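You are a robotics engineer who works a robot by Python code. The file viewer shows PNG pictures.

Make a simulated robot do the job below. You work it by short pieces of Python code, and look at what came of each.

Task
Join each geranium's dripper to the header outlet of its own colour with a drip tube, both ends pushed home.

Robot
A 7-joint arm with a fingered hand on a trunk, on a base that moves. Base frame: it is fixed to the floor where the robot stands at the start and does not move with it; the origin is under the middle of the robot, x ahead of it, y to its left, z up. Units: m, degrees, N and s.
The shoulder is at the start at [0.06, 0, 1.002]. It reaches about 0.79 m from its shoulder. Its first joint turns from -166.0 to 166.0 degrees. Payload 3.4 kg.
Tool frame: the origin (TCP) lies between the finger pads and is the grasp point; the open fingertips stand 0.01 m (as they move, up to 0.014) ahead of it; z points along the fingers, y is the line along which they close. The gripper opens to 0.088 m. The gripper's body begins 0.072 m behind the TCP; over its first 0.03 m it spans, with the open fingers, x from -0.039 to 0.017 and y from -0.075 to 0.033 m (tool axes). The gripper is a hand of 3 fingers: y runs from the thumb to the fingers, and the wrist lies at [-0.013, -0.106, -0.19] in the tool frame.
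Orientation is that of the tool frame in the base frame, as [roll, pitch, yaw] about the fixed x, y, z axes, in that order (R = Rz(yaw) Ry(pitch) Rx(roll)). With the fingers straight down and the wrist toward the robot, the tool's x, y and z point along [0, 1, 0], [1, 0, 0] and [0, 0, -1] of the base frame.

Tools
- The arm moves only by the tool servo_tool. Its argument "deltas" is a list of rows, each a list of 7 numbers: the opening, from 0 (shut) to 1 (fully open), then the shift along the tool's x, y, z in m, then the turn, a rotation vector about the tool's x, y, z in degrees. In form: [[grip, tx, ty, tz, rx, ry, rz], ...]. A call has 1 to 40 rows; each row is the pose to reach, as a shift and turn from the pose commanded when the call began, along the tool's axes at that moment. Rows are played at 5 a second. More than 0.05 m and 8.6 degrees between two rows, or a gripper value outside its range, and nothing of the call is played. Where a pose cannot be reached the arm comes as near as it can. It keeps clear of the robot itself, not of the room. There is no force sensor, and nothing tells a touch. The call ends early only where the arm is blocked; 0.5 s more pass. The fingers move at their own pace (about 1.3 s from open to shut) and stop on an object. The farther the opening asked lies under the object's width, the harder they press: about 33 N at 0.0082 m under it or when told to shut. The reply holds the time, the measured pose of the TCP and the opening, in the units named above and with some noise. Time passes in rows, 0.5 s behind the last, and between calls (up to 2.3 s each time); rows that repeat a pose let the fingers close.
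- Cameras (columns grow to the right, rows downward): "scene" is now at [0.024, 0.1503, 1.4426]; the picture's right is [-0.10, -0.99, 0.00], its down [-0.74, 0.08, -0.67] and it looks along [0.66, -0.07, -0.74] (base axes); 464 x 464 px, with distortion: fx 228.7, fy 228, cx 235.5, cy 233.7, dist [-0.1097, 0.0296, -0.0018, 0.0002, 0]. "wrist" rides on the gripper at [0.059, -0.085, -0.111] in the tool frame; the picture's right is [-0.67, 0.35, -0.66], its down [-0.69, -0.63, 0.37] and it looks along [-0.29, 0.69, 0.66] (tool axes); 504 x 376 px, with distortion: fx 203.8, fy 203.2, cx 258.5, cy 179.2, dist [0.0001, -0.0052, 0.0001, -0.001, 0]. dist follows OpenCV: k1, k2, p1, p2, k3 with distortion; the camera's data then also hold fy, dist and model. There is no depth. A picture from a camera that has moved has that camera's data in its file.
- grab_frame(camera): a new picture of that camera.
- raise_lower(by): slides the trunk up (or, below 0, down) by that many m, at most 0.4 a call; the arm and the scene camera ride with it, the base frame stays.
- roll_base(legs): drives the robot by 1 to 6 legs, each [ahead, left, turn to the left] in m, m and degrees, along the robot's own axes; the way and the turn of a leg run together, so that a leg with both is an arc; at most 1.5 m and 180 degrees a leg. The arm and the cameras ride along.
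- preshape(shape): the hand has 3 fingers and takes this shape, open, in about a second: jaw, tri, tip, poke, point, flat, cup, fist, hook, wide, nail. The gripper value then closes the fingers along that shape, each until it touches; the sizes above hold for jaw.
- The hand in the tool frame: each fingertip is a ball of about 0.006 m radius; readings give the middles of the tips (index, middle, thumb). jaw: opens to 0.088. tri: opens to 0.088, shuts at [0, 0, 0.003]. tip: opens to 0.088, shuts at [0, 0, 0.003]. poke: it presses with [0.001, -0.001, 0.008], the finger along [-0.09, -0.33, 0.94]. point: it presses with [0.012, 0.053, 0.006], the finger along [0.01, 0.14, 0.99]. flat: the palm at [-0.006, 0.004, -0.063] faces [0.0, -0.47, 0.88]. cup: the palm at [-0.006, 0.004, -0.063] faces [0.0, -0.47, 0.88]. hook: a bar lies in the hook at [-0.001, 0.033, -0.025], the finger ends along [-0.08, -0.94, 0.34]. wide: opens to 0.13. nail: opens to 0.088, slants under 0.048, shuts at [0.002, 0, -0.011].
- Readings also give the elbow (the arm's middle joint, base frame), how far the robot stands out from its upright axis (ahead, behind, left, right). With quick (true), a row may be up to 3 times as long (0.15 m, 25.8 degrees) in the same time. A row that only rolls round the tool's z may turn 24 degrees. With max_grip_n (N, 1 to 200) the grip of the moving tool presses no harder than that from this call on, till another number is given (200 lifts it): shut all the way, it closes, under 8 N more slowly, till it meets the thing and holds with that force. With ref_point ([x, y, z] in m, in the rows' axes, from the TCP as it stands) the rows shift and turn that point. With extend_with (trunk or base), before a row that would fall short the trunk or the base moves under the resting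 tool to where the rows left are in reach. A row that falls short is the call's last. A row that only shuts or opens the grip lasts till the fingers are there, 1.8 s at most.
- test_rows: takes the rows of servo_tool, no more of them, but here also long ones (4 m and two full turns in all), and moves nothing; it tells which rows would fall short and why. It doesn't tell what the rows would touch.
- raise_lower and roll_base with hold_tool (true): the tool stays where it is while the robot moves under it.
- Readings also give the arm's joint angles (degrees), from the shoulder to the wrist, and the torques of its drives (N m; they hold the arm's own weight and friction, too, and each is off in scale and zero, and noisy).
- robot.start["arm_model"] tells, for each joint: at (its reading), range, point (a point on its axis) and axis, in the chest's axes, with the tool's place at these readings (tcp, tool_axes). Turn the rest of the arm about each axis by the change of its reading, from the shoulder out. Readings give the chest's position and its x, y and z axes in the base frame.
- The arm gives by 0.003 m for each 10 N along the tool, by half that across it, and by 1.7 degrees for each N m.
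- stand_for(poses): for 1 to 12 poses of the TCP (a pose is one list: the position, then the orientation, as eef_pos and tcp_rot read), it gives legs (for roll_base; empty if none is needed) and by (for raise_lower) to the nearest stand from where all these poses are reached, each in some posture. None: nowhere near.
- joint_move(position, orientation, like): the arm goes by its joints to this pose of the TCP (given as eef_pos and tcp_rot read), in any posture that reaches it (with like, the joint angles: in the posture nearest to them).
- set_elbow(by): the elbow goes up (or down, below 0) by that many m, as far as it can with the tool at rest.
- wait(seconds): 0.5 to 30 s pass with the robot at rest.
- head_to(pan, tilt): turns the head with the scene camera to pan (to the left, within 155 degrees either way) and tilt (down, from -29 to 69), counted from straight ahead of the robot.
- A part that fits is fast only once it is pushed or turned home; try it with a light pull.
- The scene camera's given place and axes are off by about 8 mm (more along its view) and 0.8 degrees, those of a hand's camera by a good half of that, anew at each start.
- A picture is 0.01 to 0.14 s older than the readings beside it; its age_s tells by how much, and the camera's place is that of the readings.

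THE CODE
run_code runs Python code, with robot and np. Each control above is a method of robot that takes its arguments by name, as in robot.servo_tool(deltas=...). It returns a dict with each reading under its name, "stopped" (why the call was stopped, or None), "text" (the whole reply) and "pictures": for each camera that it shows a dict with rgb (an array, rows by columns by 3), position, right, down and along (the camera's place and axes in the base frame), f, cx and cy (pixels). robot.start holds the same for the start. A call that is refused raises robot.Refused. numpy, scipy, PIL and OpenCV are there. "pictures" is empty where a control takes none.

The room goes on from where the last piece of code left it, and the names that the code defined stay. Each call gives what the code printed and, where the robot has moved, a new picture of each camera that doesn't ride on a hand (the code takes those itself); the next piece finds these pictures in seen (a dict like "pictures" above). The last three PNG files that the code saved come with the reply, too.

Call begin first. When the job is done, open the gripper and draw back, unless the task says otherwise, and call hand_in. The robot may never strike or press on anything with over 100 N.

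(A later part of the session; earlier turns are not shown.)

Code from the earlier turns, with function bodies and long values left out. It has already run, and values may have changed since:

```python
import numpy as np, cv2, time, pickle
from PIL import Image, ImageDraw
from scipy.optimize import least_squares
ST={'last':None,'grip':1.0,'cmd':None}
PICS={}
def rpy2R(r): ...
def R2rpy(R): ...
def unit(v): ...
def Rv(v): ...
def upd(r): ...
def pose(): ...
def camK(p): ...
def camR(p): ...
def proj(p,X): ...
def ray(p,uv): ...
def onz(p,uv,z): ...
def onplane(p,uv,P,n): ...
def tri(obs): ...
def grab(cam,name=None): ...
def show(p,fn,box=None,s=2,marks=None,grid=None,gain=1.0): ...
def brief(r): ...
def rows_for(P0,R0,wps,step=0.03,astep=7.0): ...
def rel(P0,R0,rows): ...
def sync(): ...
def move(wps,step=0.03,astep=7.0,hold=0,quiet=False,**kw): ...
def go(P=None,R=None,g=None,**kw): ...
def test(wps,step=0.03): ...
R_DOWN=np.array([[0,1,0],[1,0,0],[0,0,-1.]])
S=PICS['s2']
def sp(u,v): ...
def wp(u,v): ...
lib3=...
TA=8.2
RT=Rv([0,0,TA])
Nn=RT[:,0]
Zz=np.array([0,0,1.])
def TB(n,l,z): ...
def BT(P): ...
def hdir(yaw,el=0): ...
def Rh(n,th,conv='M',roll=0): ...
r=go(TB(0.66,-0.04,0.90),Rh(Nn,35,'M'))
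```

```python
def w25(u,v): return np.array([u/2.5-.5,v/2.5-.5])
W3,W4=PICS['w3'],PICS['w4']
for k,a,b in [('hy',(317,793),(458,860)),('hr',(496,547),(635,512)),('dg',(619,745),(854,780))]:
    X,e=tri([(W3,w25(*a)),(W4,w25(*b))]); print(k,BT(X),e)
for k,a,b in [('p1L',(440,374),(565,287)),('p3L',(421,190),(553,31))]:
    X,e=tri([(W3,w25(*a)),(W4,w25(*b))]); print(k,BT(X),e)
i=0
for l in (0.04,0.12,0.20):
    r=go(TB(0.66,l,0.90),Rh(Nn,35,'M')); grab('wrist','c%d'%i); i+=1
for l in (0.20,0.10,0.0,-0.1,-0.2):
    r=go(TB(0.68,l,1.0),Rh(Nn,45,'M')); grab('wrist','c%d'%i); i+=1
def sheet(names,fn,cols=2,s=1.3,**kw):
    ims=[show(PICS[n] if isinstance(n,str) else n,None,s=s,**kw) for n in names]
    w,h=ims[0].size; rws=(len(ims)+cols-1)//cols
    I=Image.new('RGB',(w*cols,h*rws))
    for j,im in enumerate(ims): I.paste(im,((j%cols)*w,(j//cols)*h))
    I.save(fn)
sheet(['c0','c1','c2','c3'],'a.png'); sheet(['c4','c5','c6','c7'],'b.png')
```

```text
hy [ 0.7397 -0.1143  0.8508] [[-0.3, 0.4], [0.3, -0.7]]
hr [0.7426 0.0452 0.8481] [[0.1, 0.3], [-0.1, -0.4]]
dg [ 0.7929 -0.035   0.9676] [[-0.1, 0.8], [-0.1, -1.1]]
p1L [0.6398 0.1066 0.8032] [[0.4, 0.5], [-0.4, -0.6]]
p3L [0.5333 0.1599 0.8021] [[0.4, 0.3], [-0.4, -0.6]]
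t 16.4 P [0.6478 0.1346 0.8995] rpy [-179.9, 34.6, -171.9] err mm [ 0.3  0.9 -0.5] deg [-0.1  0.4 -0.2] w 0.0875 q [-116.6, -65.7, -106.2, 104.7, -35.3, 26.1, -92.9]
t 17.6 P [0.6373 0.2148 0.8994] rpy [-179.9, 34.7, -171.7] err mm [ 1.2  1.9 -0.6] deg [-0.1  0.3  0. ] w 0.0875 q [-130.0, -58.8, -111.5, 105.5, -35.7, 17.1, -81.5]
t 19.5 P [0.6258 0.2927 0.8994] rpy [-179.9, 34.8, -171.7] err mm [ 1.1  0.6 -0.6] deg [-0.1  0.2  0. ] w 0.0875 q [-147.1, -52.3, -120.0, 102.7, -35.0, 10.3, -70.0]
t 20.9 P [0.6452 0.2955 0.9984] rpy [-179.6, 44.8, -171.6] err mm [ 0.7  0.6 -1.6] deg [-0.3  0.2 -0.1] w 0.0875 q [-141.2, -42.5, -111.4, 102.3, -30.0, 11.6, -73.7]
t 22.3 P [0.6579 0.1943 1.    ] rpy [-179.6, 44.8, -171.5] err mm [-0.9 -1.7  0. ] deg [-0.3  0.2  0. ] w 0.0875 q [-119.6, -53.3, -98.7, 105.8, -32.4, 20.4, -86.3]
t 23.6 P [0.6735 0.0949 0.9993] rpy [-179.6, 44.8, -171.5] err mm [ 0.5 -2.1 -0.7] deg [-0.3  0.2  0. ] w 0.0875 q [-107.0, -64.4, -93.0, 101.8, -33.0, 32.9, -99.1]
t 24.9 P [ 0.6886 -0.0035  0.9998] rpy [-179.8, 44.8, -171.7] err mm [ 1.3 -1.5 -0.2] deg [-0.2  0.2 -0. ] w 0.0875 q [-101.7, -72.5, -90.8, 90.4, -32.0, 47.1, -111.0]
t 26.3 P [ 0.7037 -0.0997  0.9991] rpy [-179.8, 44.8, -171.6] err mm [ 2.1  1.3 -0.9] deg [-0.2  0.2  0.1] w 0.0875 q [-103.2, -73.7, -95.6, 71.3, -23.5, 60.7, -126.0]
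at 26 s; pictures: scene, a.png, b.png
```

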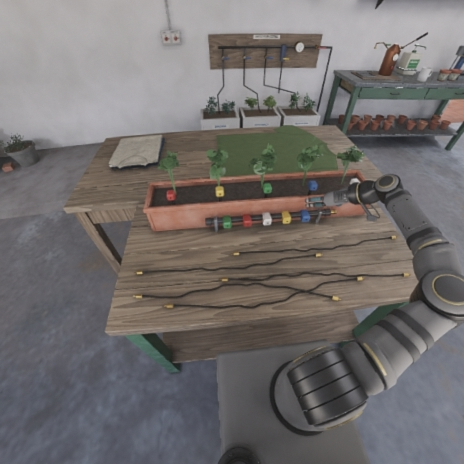

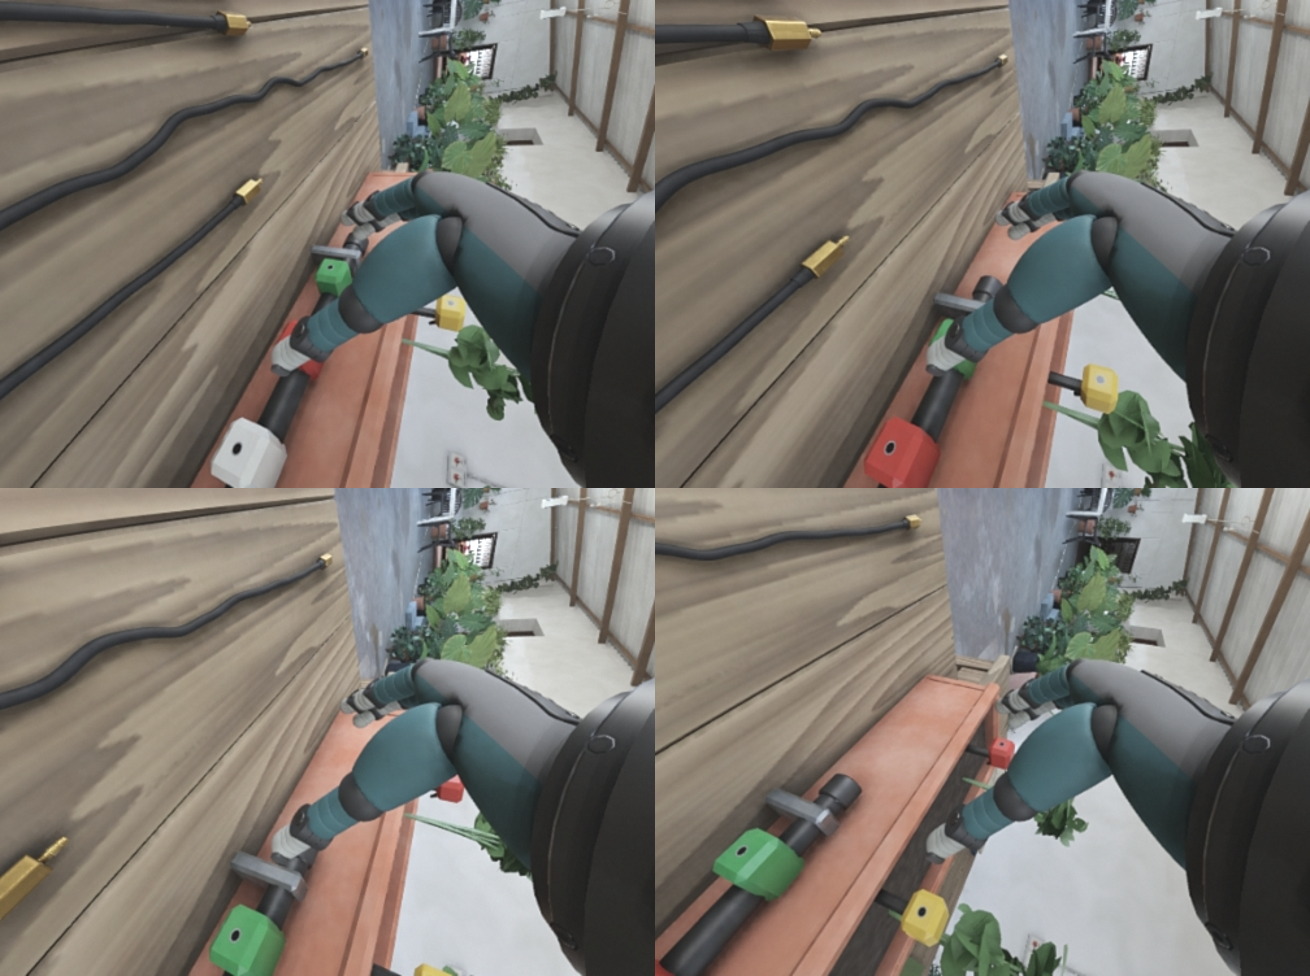

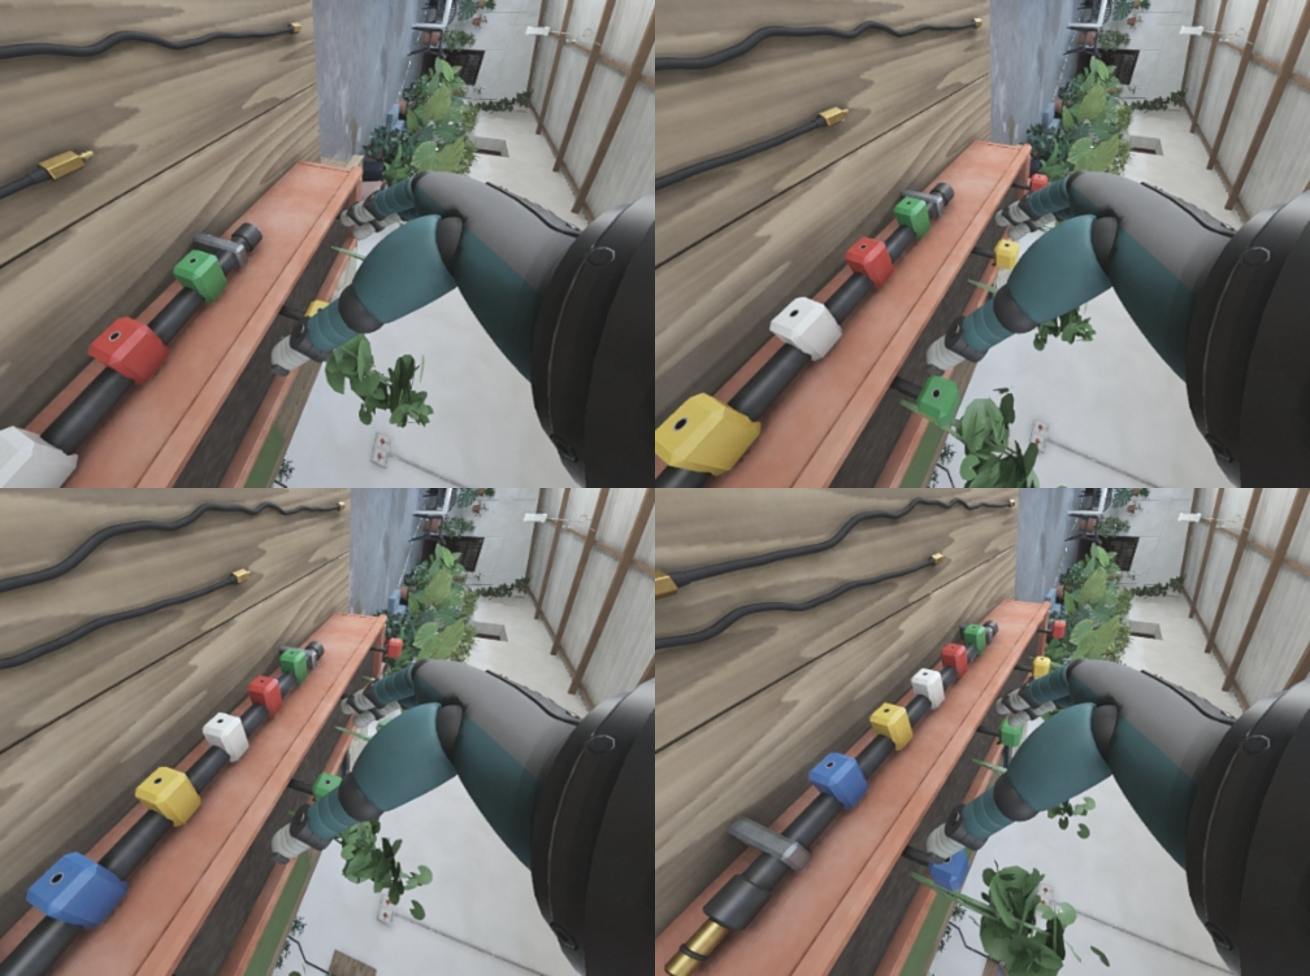

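```python
RN=RT@R_DOWN
poses=[(TB(0.66,-0.36,1.0),Rh(Nn,45,'M')),
(TB(0.66,-0.36,1.0),Rh(hdir(-45),25,'M')),
(TB(0.64,-0.30,0.98),RN),
(TB(0.66,-0.20,0.92),RN),
(TB(0.66,-0.08,0.92),RN),
(TB(0.66,0.04,0.92),RN),
(TB(0.66,0.16,0.95),RN),
(TB(0.66,0.28,0.98),RN),
(TB(0.66,0.15,1.0),Rh(hdir(-45),25,'M')),
(TB(0.66,-0.05,1.0),Rh(hdir(-45),25,'M')),
]
for P,R in poses:
    r=go(P,R); robot.wait(seconds=0.5); grab('wrist','c%d'%i); i+=1
sheet(['c8','c9','c10','c11'],'a.png'); sheet(['c12','c13','c14','c15','c16','c17'],'b.png')
```

```text
STOP None t: 27.9
eef_pos: [0.7034, -0.2233, 0.9988]
tcp_rot: [-179.8, 44.9, -171.8]
width: 0.0875
shape: jaw
fingertips: [[0.0051, 0.0492, 0.0023], [-0.009, 0.0496, 0.0026], [-0.0005, -0.05, 0.0009]]
joint angles: [-123.0, -80.2, -99.9, 16.1, -22.3, 92.2, -142.4]
joint torques: [0.29, 18.05, 3.11, -1.41, 0.53, -0.02, 0.05]
elbow: [0.3551, -0.1508, 1.0986]
out of reach, approached as far as the arm can: row 5 (row 5: the arm is stretched; short by 0.011 m and 0.0 degrees)
joints allow a turn about the tool's z of: [280.0, 0.0]
trunk travel left (down, up): [-0.534, 0.056]
robot x, y, heading: [0.098, 0.0141, 8.1]
stands out: [0.581, 0.273, 0.266, 0.486]
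chest position: [0.1012, 0.0135, 1.0615]
chest axes: [[0.9902, 0.1394, 0.0002], [-0.1394, 0.9902, 0.0003], [-0.0001, -0.0003, 1.0]]
head pan, tilt: [-5.8, 48.1]
t 27.9 P [ 0.7034 -0.2233  0.9988] rpy [-179.8, 44.9, -171.8] err mm [-1.2 38.9 -1.2] deg [-0.2  0.1 -0.1] w 0.0875 q [-123.0, -80.2, -99.9, 16.1, -22.3, 92.2, -142.4]
t 30.5 P [ 0.7034 -0.2648  1.0014] rpy [179.9, 25.3, 143.3] err mm [-1.2 -2.6  1.4] deg [-0.1 -0.3  0.1] w 0.0875 q [-109.6, -65.7, -113.1, 48.2, -24.0, 59.9, -90.0]
t 33.2 P [ 0.6754 -0.2069  0.9817] rpy [179.6, 0.0, 98.1] err mm [-0.8 -1.2  1.7] deg [ 0.1 -0.4 -0.1] w 0.0875 q [-108.4, -47.0, -128.6, 74.3, -17.4, 41.3, -31.0]
t 35.0 P [ 0.6822 -0.108   0.9213] rpy [179.6, 0.0, 98.1] err mm [ 0.4 -4.2  1.3] deg [ 0.1 -0.4 -0.1] w 0.0875 q [-116.5, -42.9, -132.6, 91.6, -25.4, 24.4, -13.9]
t 37.1 P [0.6657 0.0138 0.9221] rpy [179.6, 0.0, 98.2] err mm [ 1.  -1.2  2.1] deg [ 0.1 -0.4  0. ] w 0.0875 q [-128.6, -33.5, -133.4, 104.5, -44.4, 18.5, 20.5]
t 39.0 P [0.6488 0.1328 0.9205] rpy [179.6, 0.0, 98.1] err mm [ 1.3 -0.9  0.5] deg [ 0.1 -0.4 -0.1] w 0.0875 q [-139.7, -34.3, -126.5, 107.7, -73.1, 27.0, 59.7]
t 41.1 P [0.6277 0.2514 0.9501] rpy [179.7, 0.0, 98.2] err mm [-2.7 -1.1  0.1] deg [ 0.  -0.3 -0. ] w 0.0875 q [-152.2, -42.2, -115.8, 99.3, -80.3, 46.5, 71.2]
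STOP None t: 43.1
eef_pos: [0.6151, 0.3446, 0.9731]
tcp_rot: [179.9, 0.0, 97.8]
width: 0.0875
shape: jaw
fingertips: [[0.0051, 0.0492, 0.0023], [-0.009, 0.0496, 0.0026], [-0.0005, -0.05, 0.0009]]
joint angles: [-164.1, -67.8, -93.2, 84.4, -102.7, 76.1, 72.6]
joint torques: [0.67, 12.94, 8.23, -2.02, -0.51, -0.09, 0.06]
elbow: [0.4073, 0.0232, 1.1565]
out of reach, approached as far as the arm can: row 5 (row 5: joint 1 at its end (1 is at the shoulder); short by 0.026 m and 0.0 degrees)
joints allow a turn about the tool's z of: [0.0, -80.0]
trunk travel left (down, up): [-0.534, 0.056]
robot x, y, heading: [0.098, 0.0141, 8.1]
stands out: [0.619, 0.273, 0.333, 0.265]
chest position: [0.1002, 0.0164, 1.0586]
chest axes: [[0.9902, 0.1395, 0.0], [-0.1395, 0.9902, -0.0008], [-0.0001, 0.0008, 1.0]]
head pan, tilt: [-5.8, 48.1]
t 43.1 P [0.6151 0.3446 0.9731] rpy [179.9, 0.0, 97.8] err mm [  1.8 -26.7  -6.9] deg [ 0.  -0.1 -0.4] w 0.0875 q [-164.1, -67.8, -93.2, 84.4, -102.7, 76.1, 72.6]
t 45.7 P [0.6338 0.2422 1.0007] rpy [179.7, 24.9, 143.4] err mm [ 1.9 -0.4  0.7] deg [ 0.3 -0.1  0.3] w 0.0875 q [-138.1, -66.7, -84.8, 102.3, -100.5, 60.7, 16.8]
t 48.2 P [0.6633 0.046  1.0017] rpy [179.8, 25.1, 143.3] err mm [2.9 1.4 1.7] deg [ 0.1 -0.2  0.2] w 0.0875 q [-106.3, -67.5, -83.3, 105.3, -81.9, 48.6, -15.0]
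at 49 s; pictures: scene, a.png, b.png
```

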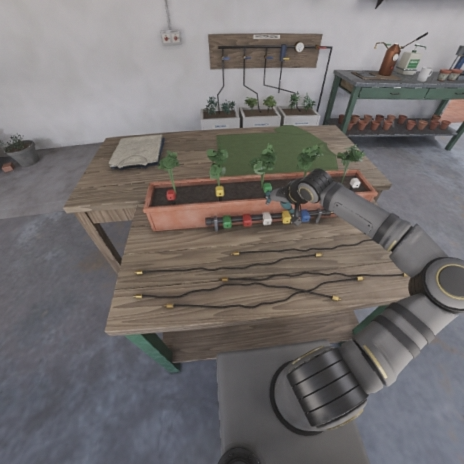

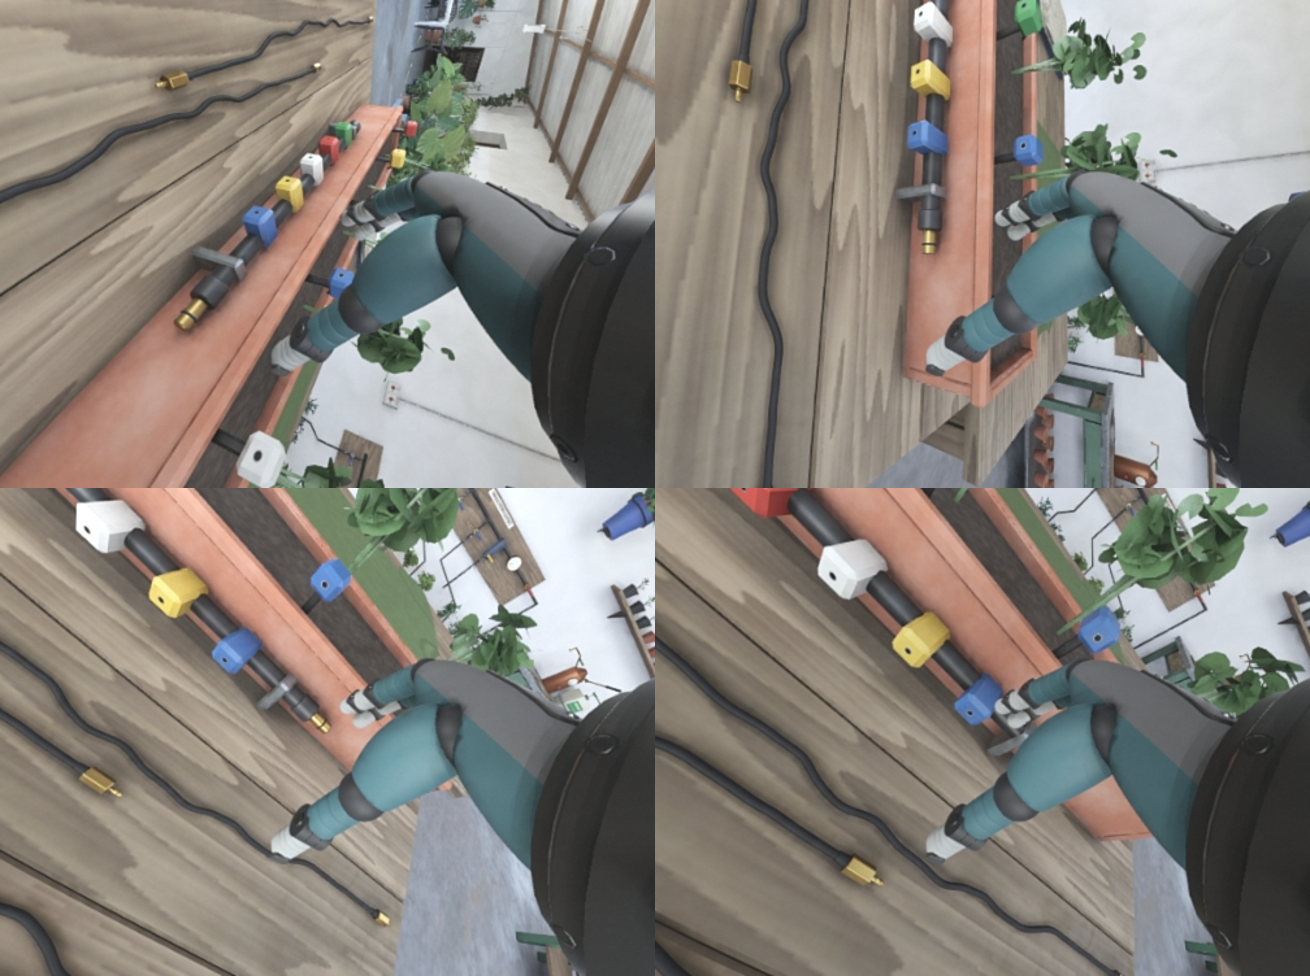

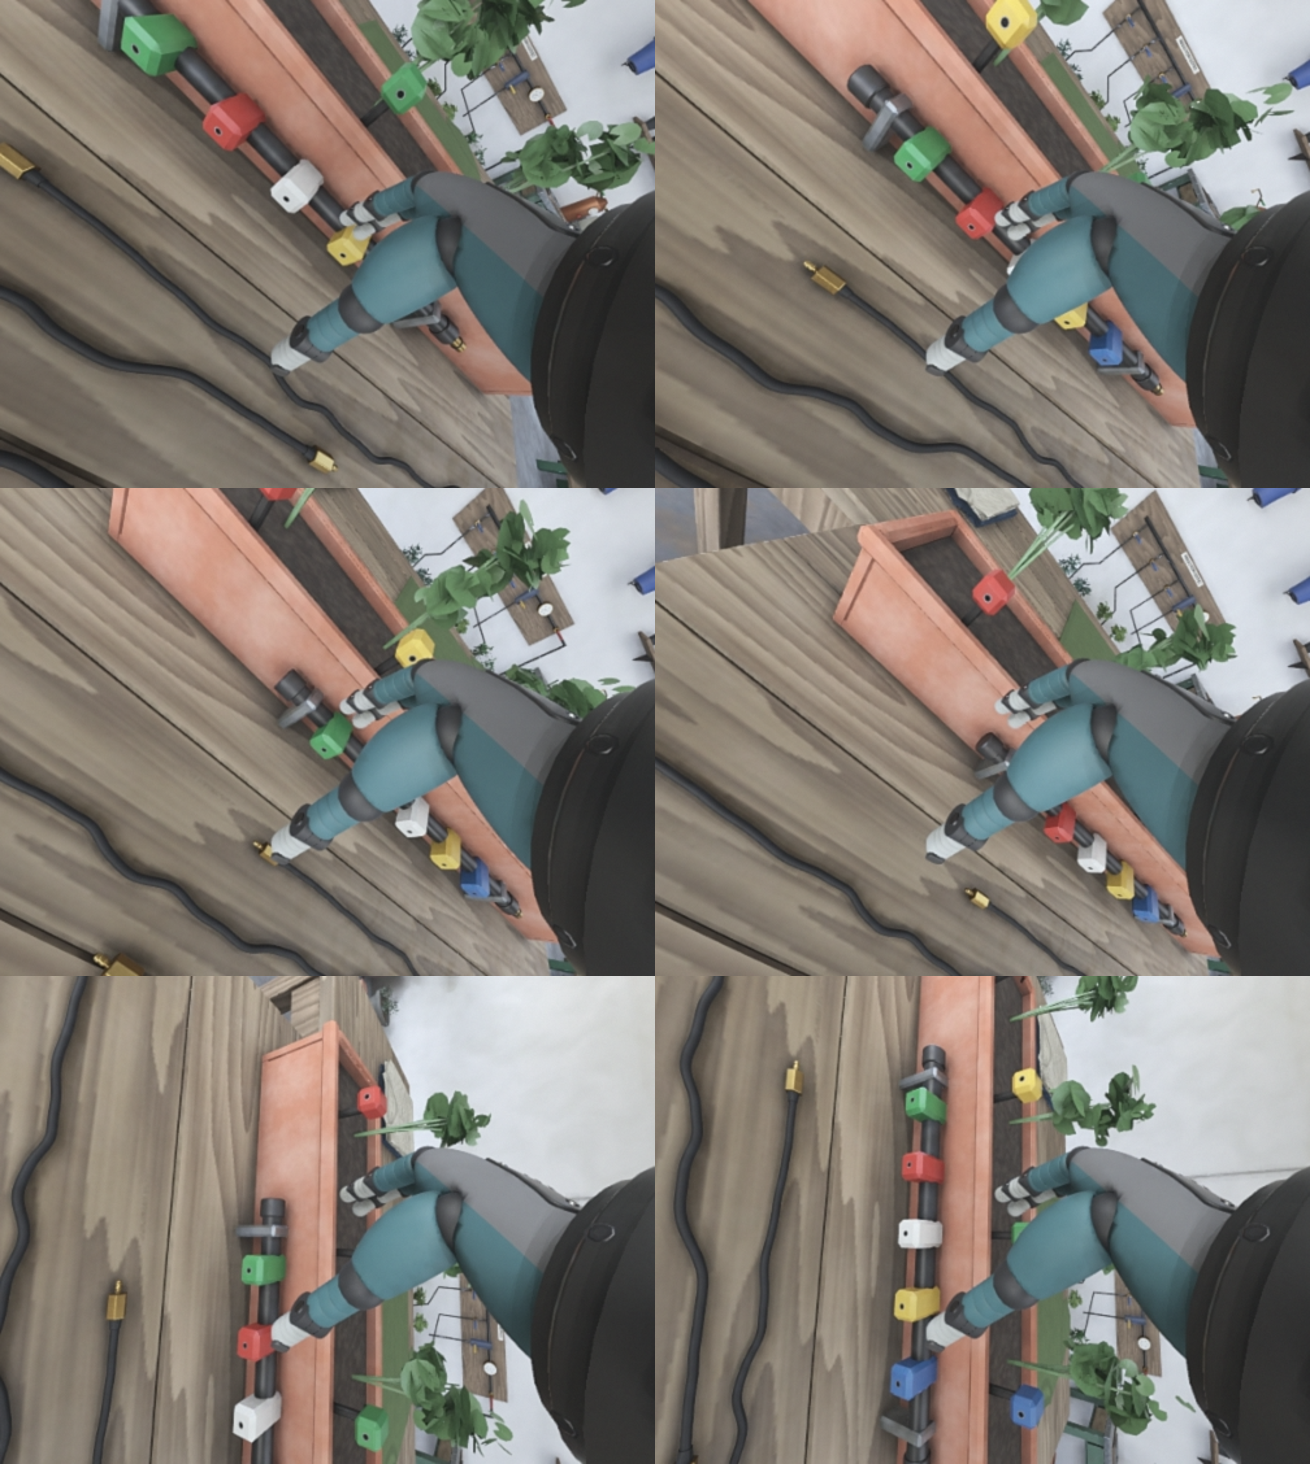

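```python
from scipy import ndimage as ndi
HO={'hg':TB(0.743,0.125,0.848),'hr':TB(0.7426,0.0452,0.8485),'hw':TB(0.741,-0.035,0.849),'hy':TB(0.7397,-0.1143,0.8508),'hb':TB(0.74,-0.194,0.85),
'dg':TB(0.7929,-0.035,0.9676)}
def s13(u,v,j,cols=2): return np.array([(u-655*(j%cols))/1.3-.5,(v-488*(j//cols))/1.3-.5])
HO['dy']=tri([(PICS['c3'],s13(922,912,3)),(PICS['c13'],s13(1006,22,1)),(PICS['c17'],s13(1021,1078,5))])[0]
HO['dr']=tri([(PICS['c3'],s13(1002,745,3)),(PICS['c15'],s13(988,598,3)),(PICS['c16'],s13(367,1100,4))])[0]
HO['db']=tri([(PICS['c10'],s13(324,584,2)),(PICS['c9'],s13(1022,149,1)),(PICS['c17'],s13(1021,1409,5))])[0]
HO['dw']=tri([(PICS['c8'],s13(258,456,0)),(PICS['w2'],wp(605,194))])[0]
for k in HO: print(k,BT(HO[k]))
def find_hole(p,X,col,rad=None):
    uv=proj(p,X)[0]; dist=(np.array(X)-p['position'])@p['along']
    if dist<0.03: return None
    H,W=p['rgb'].shape[:2]
    if not(6<uv[0]<W-6 and 6<uv[1]<H-6): return None
    r=0.0028*p['f']/dist
    R=int(max(6,r*2+4)); 
    im=cv2.copyMakeBorder(p['rgb'],40,40,40,40,cv2.BORDER_REPLICATE).astype(float)
    u0,v0=int(round(uv[0])),int(round(uv[1]))
    pt=im[v0+40-R-6:v0+40+R+7,u0+40-R-6:u0+40+R+7]
    ch={'r':pt[...,0],'g':pt[...,1],'b':pt[...,2],'y':(pt[...,0]+pt[...,1])/2,'w':pt.mean(2)}[col]
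    resp=ndi.gaussian_filter(ch,r*1.6)-ndi.gaussian_filter(ch,max(.5,r*0.5))
    yy,xx=np.mgrid[-R-6:R+7,-R-6:R+7]
    m=(xx**2+yy**2)<=(rad or max(3.5,r*1.3))**2
    j=np.argmax(np.where(m,resp,-1e9)); cy,cx=np.unravel_index(j,resp.shape)
    cx=float(xx[cy,cx]); cy=float(yy[cy,0])
    for it in range(4):
        d=np.hypot(xx-cx,yy-cy); ring=(d>r*1.5+1)&(d<r*1.5+2.5)
        bg=np.median(ch[ring]); lo=ch[d<r+1].min()
        w=np.clip((bg-ch)/(bg-lo+1e-6)-0.3,0,0.6)*(d<r*1.3+1)
        if w.sum()<=0: return None
        cx=(w*xx).sum()/w.sum(); cy=(w*yy).sum()/w.sum()
    return np.array([u0+cx,v0+cy]),(bg-lo)/bg,r
names=['w3','w4']+['c%d'%j for j in range(18)]
OBS=[]
for n in names:
    for k in HO:
        f=find_hole(PICS[n],HO[k],k[1])
        if f is not None and f[1]>0.3: OBS.append((n,k,f[0],f[1],f[2]))
print(len(OBS))
cols=14; I=Image.new('RGB',(cols*100,((len(OBS)+cols-1)//cols)*100))
for j,(n,k,uv,c,r) in enumerate(OBS):
    u,v=np.round(uv).astype(int)
    im=show(PICS[n],None,box=(u-10,v-10,u+10,v+10),s=5,marks=[uv]); ImageDraw.Draw(im).text((0,0),'%d %s %s'%(j,n,k),fill=(0,255,255))
    I.paste(im,((j%cols)*100,(j//cols)*100))
I.save('a.png')
```

```text
hg [0.743 0.125 0.848]
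hr [0.7426 0.0452 0.8485]
hw [ 0.741 -0.035  0.849]
hy [ 0.7397 -0.1143  0.8508]
hb [ 0.74  -0.194  0.85 ]
dg [ 0.7929 -0.035   0.9676]
dy [0.7918 0.1421 0.9697]
dr [0.7959 0.3218 0.9694]
db [ 0.8076 -0.2151  0.9643]
dw [ 0.7977 -0.3953  0.9698]
72
at 49 s; pictures: a.png
```

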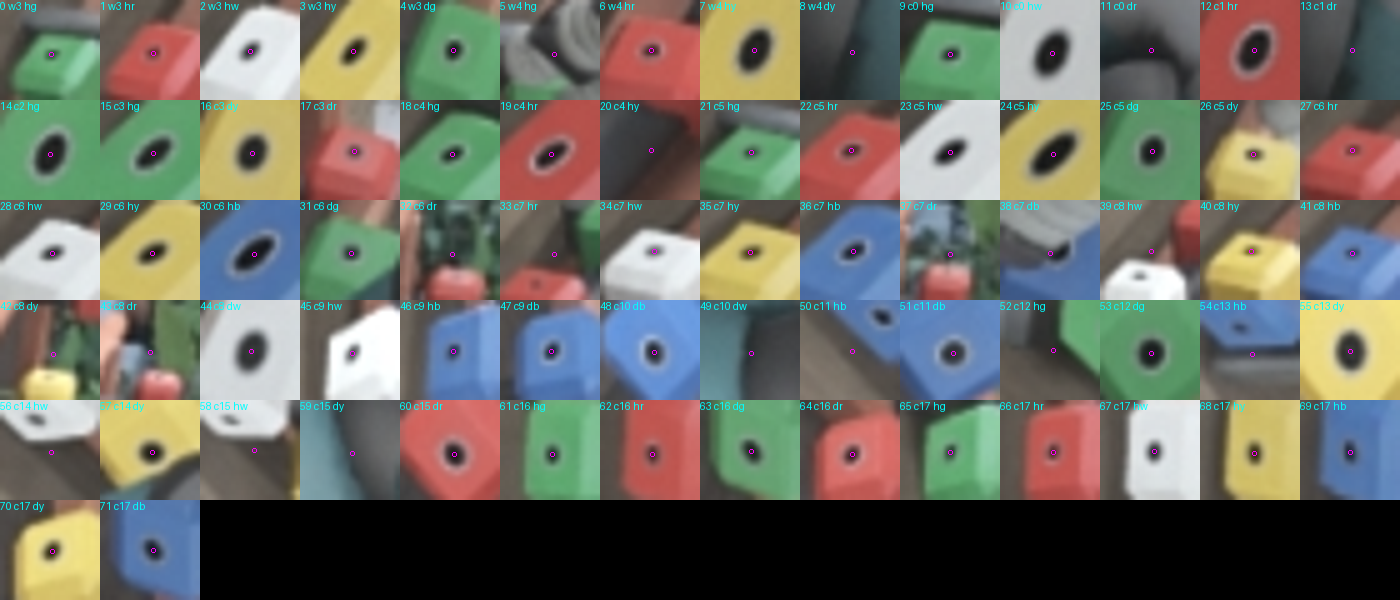

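```python
bad={5,8,11,13,20,32,33,37,38,39,42,43,49,50,52,54,56,58,59}
GO=[o for j,o in enumerate(OBS) if j not in bad]
def corr(p,c):
    R=camR(p); q=dict(p)
    R2=R@Rv(c[3:6]); q['position']=np.array(p['position'])+R@np.array(c[:3])
    q['right'],q['down'],q['along']=R2[:,0],R2[:,1],R2[:,2]
    return q
keys=list(HO)
def BA(GO,c0,perpose=False):
    pn=sorted({o[0] for o in GO})
    def res(x):
        c=x[:6]; X=x[6:6+30].reshape(-1,3); out=[]
        cams={n:corr(PICS[n],c) for n in pn}
        for o in GO: out+=list((proj(cams[o[0]],X[keys.index(o[1])])[0]-o[2])/0.4)
        out+=list(c[:3]/0.005)+list(c[3:]/0.6)+list((X-np.array([HO[k] for k in keys])).ravel()/0.02)
        return np.array(out)
    x0=np.r_[c0,np.array([HO[k] for k in keys]).ravel()]
    s=least_squares(res,x0,loss='soft_l1',x_scale=np.r_[[.001]*3,[.1]*3,[.001]*30])
    r=res(s.x)[:2*len(GO)].reshape(-1,2)*0.4
    cov=np.linalg.inv(s.jac.T@s.jac)
    return s.x[:6],dict(zip(keys,s.x[6:].reshape(-1,3))),r,np.sqrt(np.diag(cov))
CW,HO,r,sd=BA(GO,np.zeros(6))
print(CW,sd[:6],r.std())
for k in HO: print(k,BT(HO[k]))
for it in range(2):
    OBS2=[]
    for n in names:
        q=corr(PICS[n],CW)
        for k in HO:
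            f=find_hole(q,HO[k],k[1],rad=2.5)
            if f is not None and f[1]>0.3 and np.linalg.norm(f[0]-proj(q,HO[k])[0])<1.8: OBS2.append((n,k,f[0],f[1],f[2]))
    CW,HO,r,sd=BA(OBS2,CW)
    print(len(OBS2),CW,sd[:6],r.std())
for k in HO: print(k,BT(HO[k]))
for n in names: print(n,[ (o[1],np.round(e,1).tolist()) for o,e in zip(OBS2,r) if o[0]==n])
```

```text
[ 0.0011  0.0039 -0.0031 -0.2616 -0.1997 -0.0525] [0.001  0.0007 0.001  0.0999 0.1163 0.0663] 0.38793063780619796
hg [0.7452 0.1188 0.85  ]
hr [0.7459 0.0397 0.8494]
hw [ 0.7457 -0.0406  0.8503]
hy [ 0.7454 -0.1205  0.8502]
hb [ 0.746  -0.2003  0.8495]
dg [ 0.7957 -0.0406  0.9698]
dy [0.7957 0.1387 0.9698]
dr [0.7961 0.3189 0.9694]
db [ 0.7958 -0.2211  0.9698]
dw [ 0.7975 -0.4002  0.9684]
78 [ 0.0013  0.004  -0.0031 -0.2411 -0.2339 -0.1288] [0.0009 0.0004 0.0008 0.0748 0.0812 0.0461] 0.456430818002528
78 [ 0.0013  0.004  -0.0031 -0.2412 -0.2339 -0.1288] [0.0009 0.0004 0.0008 0.0748 0.0812 0.0461] 0.45639564802367594
hg [0.7451 0.1188 0.8504]
hr [0.7456 0.0396 0.8497]
hw [ 0.7462 -0.0408  0.85  ]
hy [ 0.7459 -0.1206  0.85  ]
hb [ 0.746  -0.2005  0.8498]
dg [ 0.7958 -0.0405  0.97  ]
dy [0.7956 0.1386 0.9698]
dr [0.7955 0.319  0.9694]
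db [ 0.7961 -0.2212  0.9694]
dw [ 0.7975 -0.4001  0.9687]
w3 [('hg', [0.2, 0.5]), ('hr', [-0.0, 0.5]), ('hw', [0.1, 0.9]), ('hy', [-0.1, 0.6]), ('dg', [-0.0, 0.7])]
w4 [('hr', [-0.6, -0.2]), ('hy', [-1.2, 0.2])]
c0 [('hg', [-0.0, -0.5]), ('hw', [-1.0, -0.2])]
c1 [('hr', [0.8, 0.3])]
c2 [('hg', [0.0, 0.0])]
c3 [('hg', [0.8, -0.4]), ('dy', [0.6, -0.2]), ('dr', [0.5, -0.4])]
c4 [('hg', [0.4, 0.3]), ('hr', [0.3, 0.1]), ('dr', [0.3, 0.9])]
c5 [('hg', [-0.4, -0.3]), ('hr', [-0.5, -0.5]), ('hw', [-0.3, -0.0]), ('hy', [-0.0, -0.9]), ('dg', [-0.8, -0.7]), ('dy', [-0.5, -0.1])]
c6 [('hr', [0.0, -0.3]), ('hw', [0.1, 0.3]), ('hy', [-0.1, 0.1]), ('hb', [-0.2, 0.2]), ('dg', [0.2, -0.0])]
c7 [('hw', [-0.1, 0.1]), ('hy', [-0.1, -0.1]), ('hb', [-0.5, -0.0]), ('db', [0.9, -0.2])]
c8 [('hw', [0.7, -0.2]), ('hy', [0.6, 0.1]), ('hb', [0.5, 0.1]), ('db', [0.4, 0.7]), ('dw', [-0.0, -0.0])]
c9 [('hw', [0.8, 0.1]), ('hy', [0.7, -0.2]), ('hb', [0.8, -0.3]), ('db', [0.4, 0.1])]
c10 [('hw', [-0.4, 0.1]), ('hy', [-0.5, 0.2]), ('hb', [-0.3, 0.4]), ('db', [0.0, 0.8])]
c11 [('hw', [-1.2, -0.3]), ('hy', [-1.2, -0.3]), ('hb', [-0.9, -0.2]), ('db', [-0.7, -0.0])]
c12 [('hg', [0.2, 0.3]), ('hr', [0.0, 0.3]), ('hw', [0.8, 0.1]), ('hy', [0.6, 0.1]), ('dg', [0.4, -0.3])]
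c13 [('hg', [0.9, 0.0]), ('hr', [0.5, -0.3]), ('hy', [1.0, -0.3]), ('hb', [0.9, -0.4]), ('dy', [1.1, -0.1])]
c14 [('hg', [-0.3, 0.6]), ('hw', [-0.3, 0.1]), ('hy', [-0.2, -0.6]), ('dy', [-0.3, 0.6])]
c15 [('hr', [-0.2, -0.4]), ('hw', [0.1, -0.3]), ('dr', [-0.1, -0.0])]
c16 [('hg', [-0.2, 0.7]), ('hr', [-0.3, 0.1]), ('hw', [0.2, -0.0]), ('dg', [-0.1, -0.0]), ('dr', [-0.6, 0.5])]
c17 [('hg', [-0.1, -0.2]), ('hr', [-0.4, -0.3]), ('hw', [0.2, 0.1]), ('hy', [0.1, -0.0]), ('hb', [-0.0, -0.3]), ('dy', [-0.1, 0.2]), ('db', [-0.4, 0.1])]
at 49 s; pictures: none, as the robot has not moved
```

```python
def cw(p): return corr(p,CW)
from scipy.spatial import ConvexHull
def box_pts(X,tilt,yaw,w,h,dep,ch):
    a=hdir(yaw,-tilt); l=unit(np.cross(Zz,a)); u=np.cross(a,l)
    pts=[]
    for sa in (0,1):
        for sl in (-1,1):
            for su in (-1,1):
                for m in range(3):
                    da=(0 if m==0 else ch); dl=(0 if m==1 else ch); du=(0 if m==2 else ch)
                    pts.append(X+a*(da if sa==0 else dep-da)+l*sl*(w/2-dl)+u*su*(h/2-du))
    return np.array(pts)
def colmask(im,c):
    hsv=cv2.cvtColor(im,cv2.COLOR_RGB2HSV).astype(float); H,Sa,V=hsv[...,0]*2,hsv[...,1]/255,hsv[...,2]/255
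    if c=='y': return (H>42)&(H<62)&(Sa>0.33)&(V>0.4)
    if c=='b': return (H>195)&(H<235)&(Sa>0.3)
    if c=='g': return (H>115)&(H<160)&(Sa>0.25)
def edge_pts(n,k):
    p=cw(PICS[n]); big=cv2.resize(p['rgb'],None,fx=4,fy=4,interpolation=cv2.INTER_CUBIC)
    m=ndi.binary_fill_holes(colmask(big,k[1])); lab,_=ndi.label(m)
    uv=(proj(p,HO[k])[0]+.5)*4-.5; j=lab[int(uv[1]),int(uv[0])]
    if j==0: return None
    cs,_=cv2.findContours((lab==j).astype(np.uint8),cv2.RETR_EXTERNAL,cv2.CHAIN_APPROX_NONE)
    return (cs[0].reshape(-1,2)[::4]+.5)/4-.5
def fitbox(sets):
    E=[(cw(PICS[n]),k,edge_pts(n,k)) for n,k in sets]; E=[e for e in E if e[2] is not None]
    def res(x):
        out=[]
        for p,k,e in E:
            hull=ConvexHull(proj(p,box_pts(HO[k],*x[:2],*(x[2:]/1000))))
            out+=list((e@hull.equations[:,:2].T+hull.equations[:,2]).max(1))
        return np.array(out)
    s=least_squares(res,[15,0,30,30,30,4],loss='cauchy',f_scale=0.7,diff_step=None)
    print(np.round(s.x,1),np.median(abs(s.fun)),len(E)); return s.x
xh=fitbox([('w3','hy'),('c2','hg'),('c3','hg'),('c6','hb'),('c6','hy'),('c7','hb'),('c10','hy'),('c10','hb'),('c11','hy'),('c12','hg'),('c13','hg'),('c17','hy'),('c17','hb'),('c16','hg'),('c9','hb'),('c9','hy')])
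xd=fitbox([('c1','dy'),('c3','dy'),('w4','dg'),('w3','dg'),('c10','db'),('c9','db'),('c17','db'),('c17','dy'),('c16','dg'),('c13','dy'),('c11','db'),('c12','dg')])
for k,ns in dict(hy=['w3','c6','c10','c11','c17','c9','c7'],hb=['c6','c7','c10','c17','c9','c8'],hg=['c2','c3','c12','c13','c16','c4'],dy=['c1','c3','c17','c13','c0'],dg=['w4','w3','c16','c12','c5'],db=['c10','c9','c17','c11']).items():
    print(k,end=' '); fitbox([(n,k) for n in ns])
ims=[]
for n,k,x in [('w3','hy',xh),('c3','hg',xh),('c17','hb',xh),('c1','hr',xh),('c0','hw',xh),('c3','dy',xd),('c10','db',xd),('c15','dr',xd),('c8','dw',xd),('c16','dr',xd)]:
    p=cw(PICS[n]); u,v=proj(p,HO[k])[0]
    ims.append(show(p,None,box=(int(u)-35,int(v)-35,int(u)+35,int(v)+35),s=4,marks=proj(p,box_pts(HO[k],*x[:2],*(x[2:]/1000)))))
I=Image.new('RGB',(1400,560))
for j,im in enumerate(ims): I.paste(im,((j%5)*280,(j//5)*280))
I.save('a.png')
```

```text
[-0.2  0.8 31.2 30.7 45.   4.3] 0.6525211754444342 16
[-0.1  0.2 26.6 27.8 32.6  4.8] 0.48323337911517683 12
hy [ 1.   0.7 30.5 32.9 44.   4.8] 0.709324599975222 7
hb [-2.   0.9 31.5 32.8 45.7  5. ] 0.4746048462292265 6
hg [ 1.4  1.4 30.9 28.2 46.3  3.5] 0.7118338249597684 6
dy [ 1.5  0.1 27.1 28.  31.4  5.1] 0.5366765996423055 4
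dg [-1.2  0.1 26.4 27.6 33.4  4.8] 0.5313715731671778 5
db [-1.4  0.7 26.4 27.3 32.5  4.6] 0.3831373267647251 4
at 49 s; pictures: a.png
```

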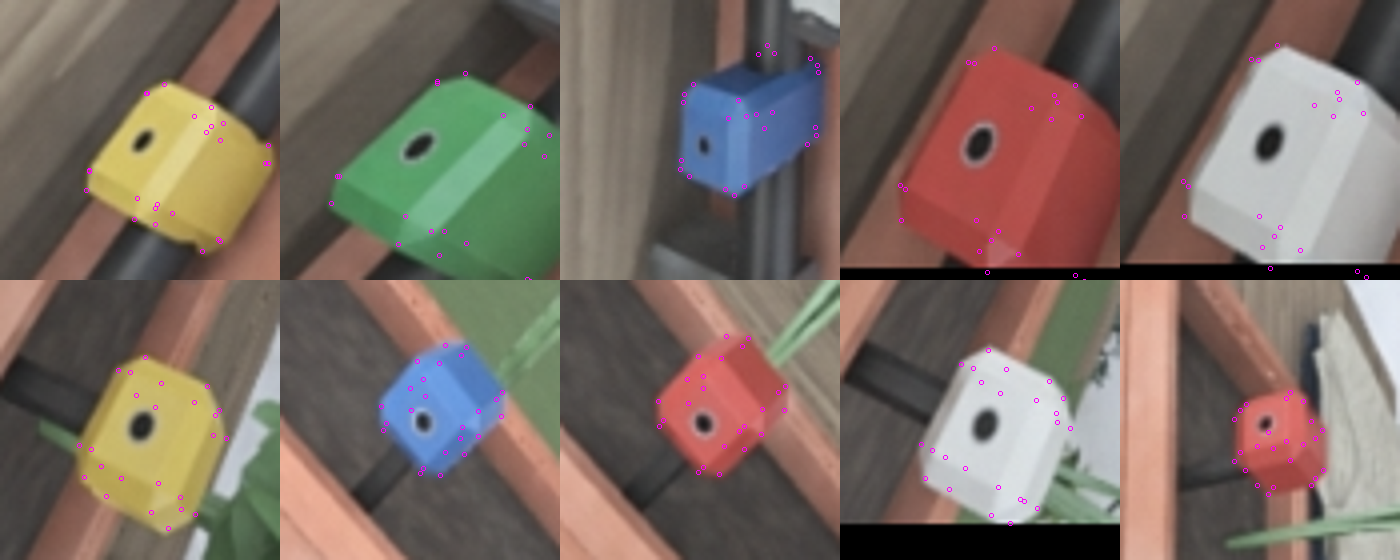

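```python
r=go(TB(0.55,-0.12,1.0),RN)
for sh in ['jaw','tri','tip','nail']:
    upd(robot.preshape(shape=sh)); 
    for g in (0.35,0.16,0.0):
        r=go(g=g,quiet=True); print(sh,g,r['width'],r['fingertips'])
        if g==0.16: grab('wrist','h_'+sh)
    r=go(g=0.5,quiet=True)
print(r['text'])
sheet(['h_jaw','h_tri','h_tip','h_nail'],'a.png',s=3,box=(190,110,420,290))
```

```text
t 50.9 P [ 0.5633 -0.0396  1.0011] rpy [179.8, -0.3, 98.3] err mm [1.8 0.7 1.1] deg [ 0.3 -0.2  0.1] w 0.0875 q [-78.4, -62.3, -75.0, 122.0, -75.8, 53.3, 29.0]
jaw 0.35 0.0312 [[0.0047, 0.0208, 0.0031], [-0.009, 0.0213, 0.0024], [0.0001, -0.0222, 0.0016]]
jaw 0.16 0.0115 [[0.0044, 0.0133, 0.0045], [-0.0084, 0.0119, 0.0025], [-0.0002, -0.0129, 0.0031]]
jaw 0.0 0.0001 [[0.0042, -0.0012, 0.0015], [-0.008, 0.0031, 0.0032], [-0.0018, 0.0012, 0.0012]]
tri 0.35 0.0287 [[0.0069, 0.0216, 0.0033], [-0.0066, 0.021, 0.0029], [0.0002, -0.0207, 0.0029]]
tri 0.16 0.0134 [[0.0073, 0.0121, 0.0032], [-0.0067, 0.0132, 0.0025], [0.0001, -0.0118, 0.0025]]
tri 0.0 0.0 [[0.0066, -0.0002, 0.0018], [-0.0073, 0.001, 0.0021], [-0.0002, 0.003, -0.0005]]
tip 0.35 0.0317 [[-0.0006, 0.0207, 0.0029], [-0.0069, -0.0034, -0.0386], [0.0003, -0.0225, 0.0033]]
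tip 0.16 0.0137 [[-0.0001, 0.0131, 0.0033], [-0.0069, -0.0034, -0.0386], [0.0002, -0.0137, 0.0031]]
tip 0.0 0.0 [[0.0069, -0.0223, -0.0109], [-0.0068, -0.001, -0.0432], [-0.0042, 0.0115, -0.0054]]
nail 0.35 0.0311 [[0.0011, 0.02, -0.0107], [-0.0089, -0.0028, -0.0396], [0.0007, -0.0218, -0.0099]]
nail 0.16 0.014 [[0.002, 0.0127, -0.01], [-0.0089, -0.0028, -0.0396], [0.0025, -0.013, -0.0114]]
nail 0.0 0.0002 [[0.0049, 0.002, -0.012], [-0.0068, -0.0037, -0.0417], [0.0005, -0.0058, -0.0115]]
t: 77.4
eef_pos: [0.5638, -0.0397, 1.001]
tcp_rot: [179.8, 0.1, 98.3]
width: 0.044
shape: nail
fingertips: [[-0.0003, 0.0282, -0.0096], [-0.0066, -0.0031, -0.0396], [0.0001, -0.0288, -0.0119]]
joint angles: [-78.5, -62.2, -75.1, 122.0, -76.0, 53.2, 29.1]
joint torques: [0.55, 7.72, 7.39, -3.47, -0.17, -0.38, 0.03]
elbow: [0.1783, -0.2024, 1.1891]
joints allow a turn about the tool's z of: [170.0, -160.0]
trunk travel left (down, up): [-0.534, 0.056]
robot x, y, heading: [0.098, 0.0141, 8.1]
stands out: [0.509, 0.273, 0.266, 0.303]
chest position: [0.101, 0.0141, 1.0606]
chest axes: [[0.9902, 0.1395, 0.0005], [-0.1395, 0.9902, 0.0], [-0.0005, -0.0001, 1.0]]
head pan, tilt: [-5.8, 48.1]
at 77 s; pictures: scene, a.png
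```

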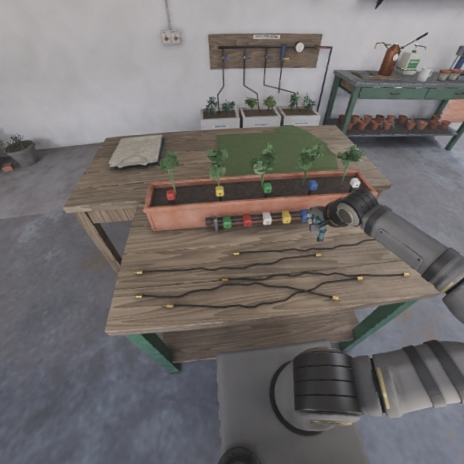

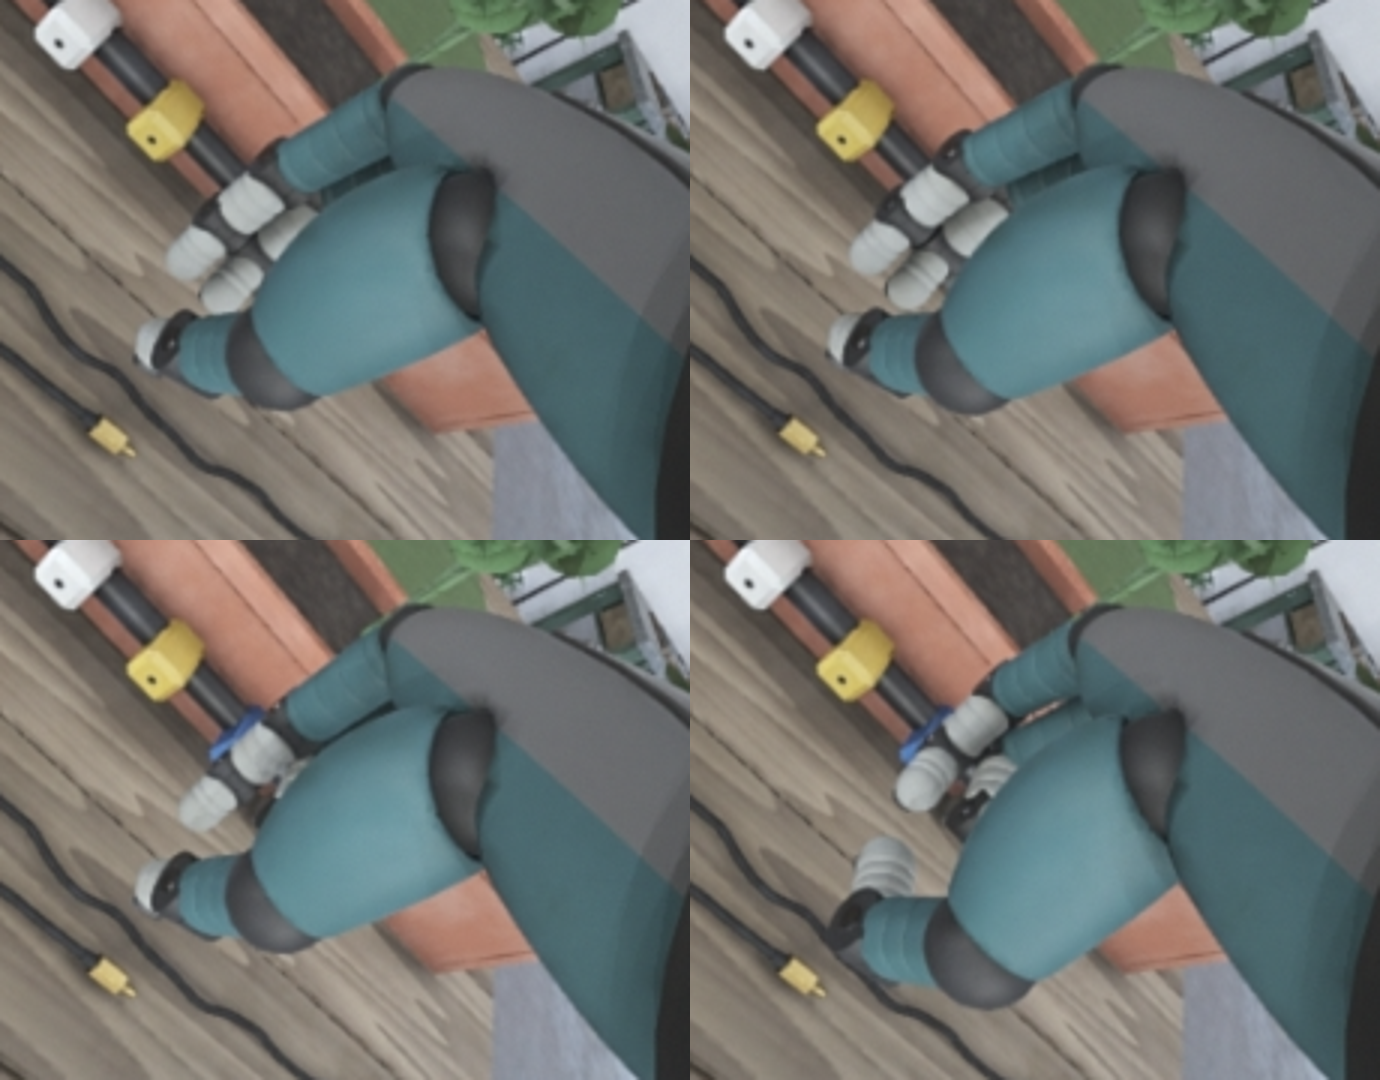

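```python
upd(robot.preshape(shape='jaw')); ST['grip']=1.0
P2=onz(cw(PICS['c11']),s13(860,870,3),0.806); print(BT(P2))
P1=onz(cw(PICS['c17']),s13(794,1080,5),0.806); print(BT(P1))
t=BT(P2)
r=go(TB(t[0],t[1]-0.03,0.86),RN,0.6); robot.wait(seconds=0.5); grab('wrist','p0')
r=go(TB(t[0]+0.03,t[1]-0.06,0.83),RN); robot.wait(seconds=0.5); grab('wrist','p1')
r=go(TB(t[0]+0.02,t[1]+0.0,0.86),Rh(hdir(-40),20,'M')); robot.wait(seconds=0.5); grab('wrist','p2')
ims=[]
for n in ['p0','p1','p2','c11','c10']:
    p=cw(PICS[n]); u,v=proj(p,P2)[0]
    ims.append(show(p,None,box=(int(u)-45,int(v)-45,int(u)+45,int(v)+45),s=5,grid=10))
I=Image.new('RGB',(1350,900))
for j,im in enumerate(ims): I.paste(im,((j%3)*450,(j//3)*450))
I.save('a.png')
```

```text
[ 0.6008 -0.2112  0.806 ]
[0.6424 0.0992 0.806 ]
t 80.5 P [ 0.6317 -0.1545  0.8608] rpy [-180.0, -0.2, 98.5] err mm [ 2.7 -1.5  0.8] deg [0.2 0.  0.3] w 0.0538 q [-90.7, -71.0, -105.7, 99.6, -77.5, 35.3, 7.5]
t 82.0 P [ 0.6665 -0.1802  0.8331] rpy [-180.0, -0.2, 98.5] err mm [ 3.5 -1.8  3.1] deg [0.2 0.  0.3] w 0.0535 q [-100.0, -73.0, -114.0, 85.7, -66.9, 31.7, -4.2]
t 84.7 P [ 0.6468 -0.1211  0.8606] rpy [179.7, 20.1, 148.0] err mm [ 2.3 -0.6  0.6] deg [ 0.2 -0.2 -0.1] w 0.0535 q [-94.9, -71.5, -108.0, 95.2, -46.7, 34.6, -69.1]
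at 85 s; pictures: scene, a.png
```

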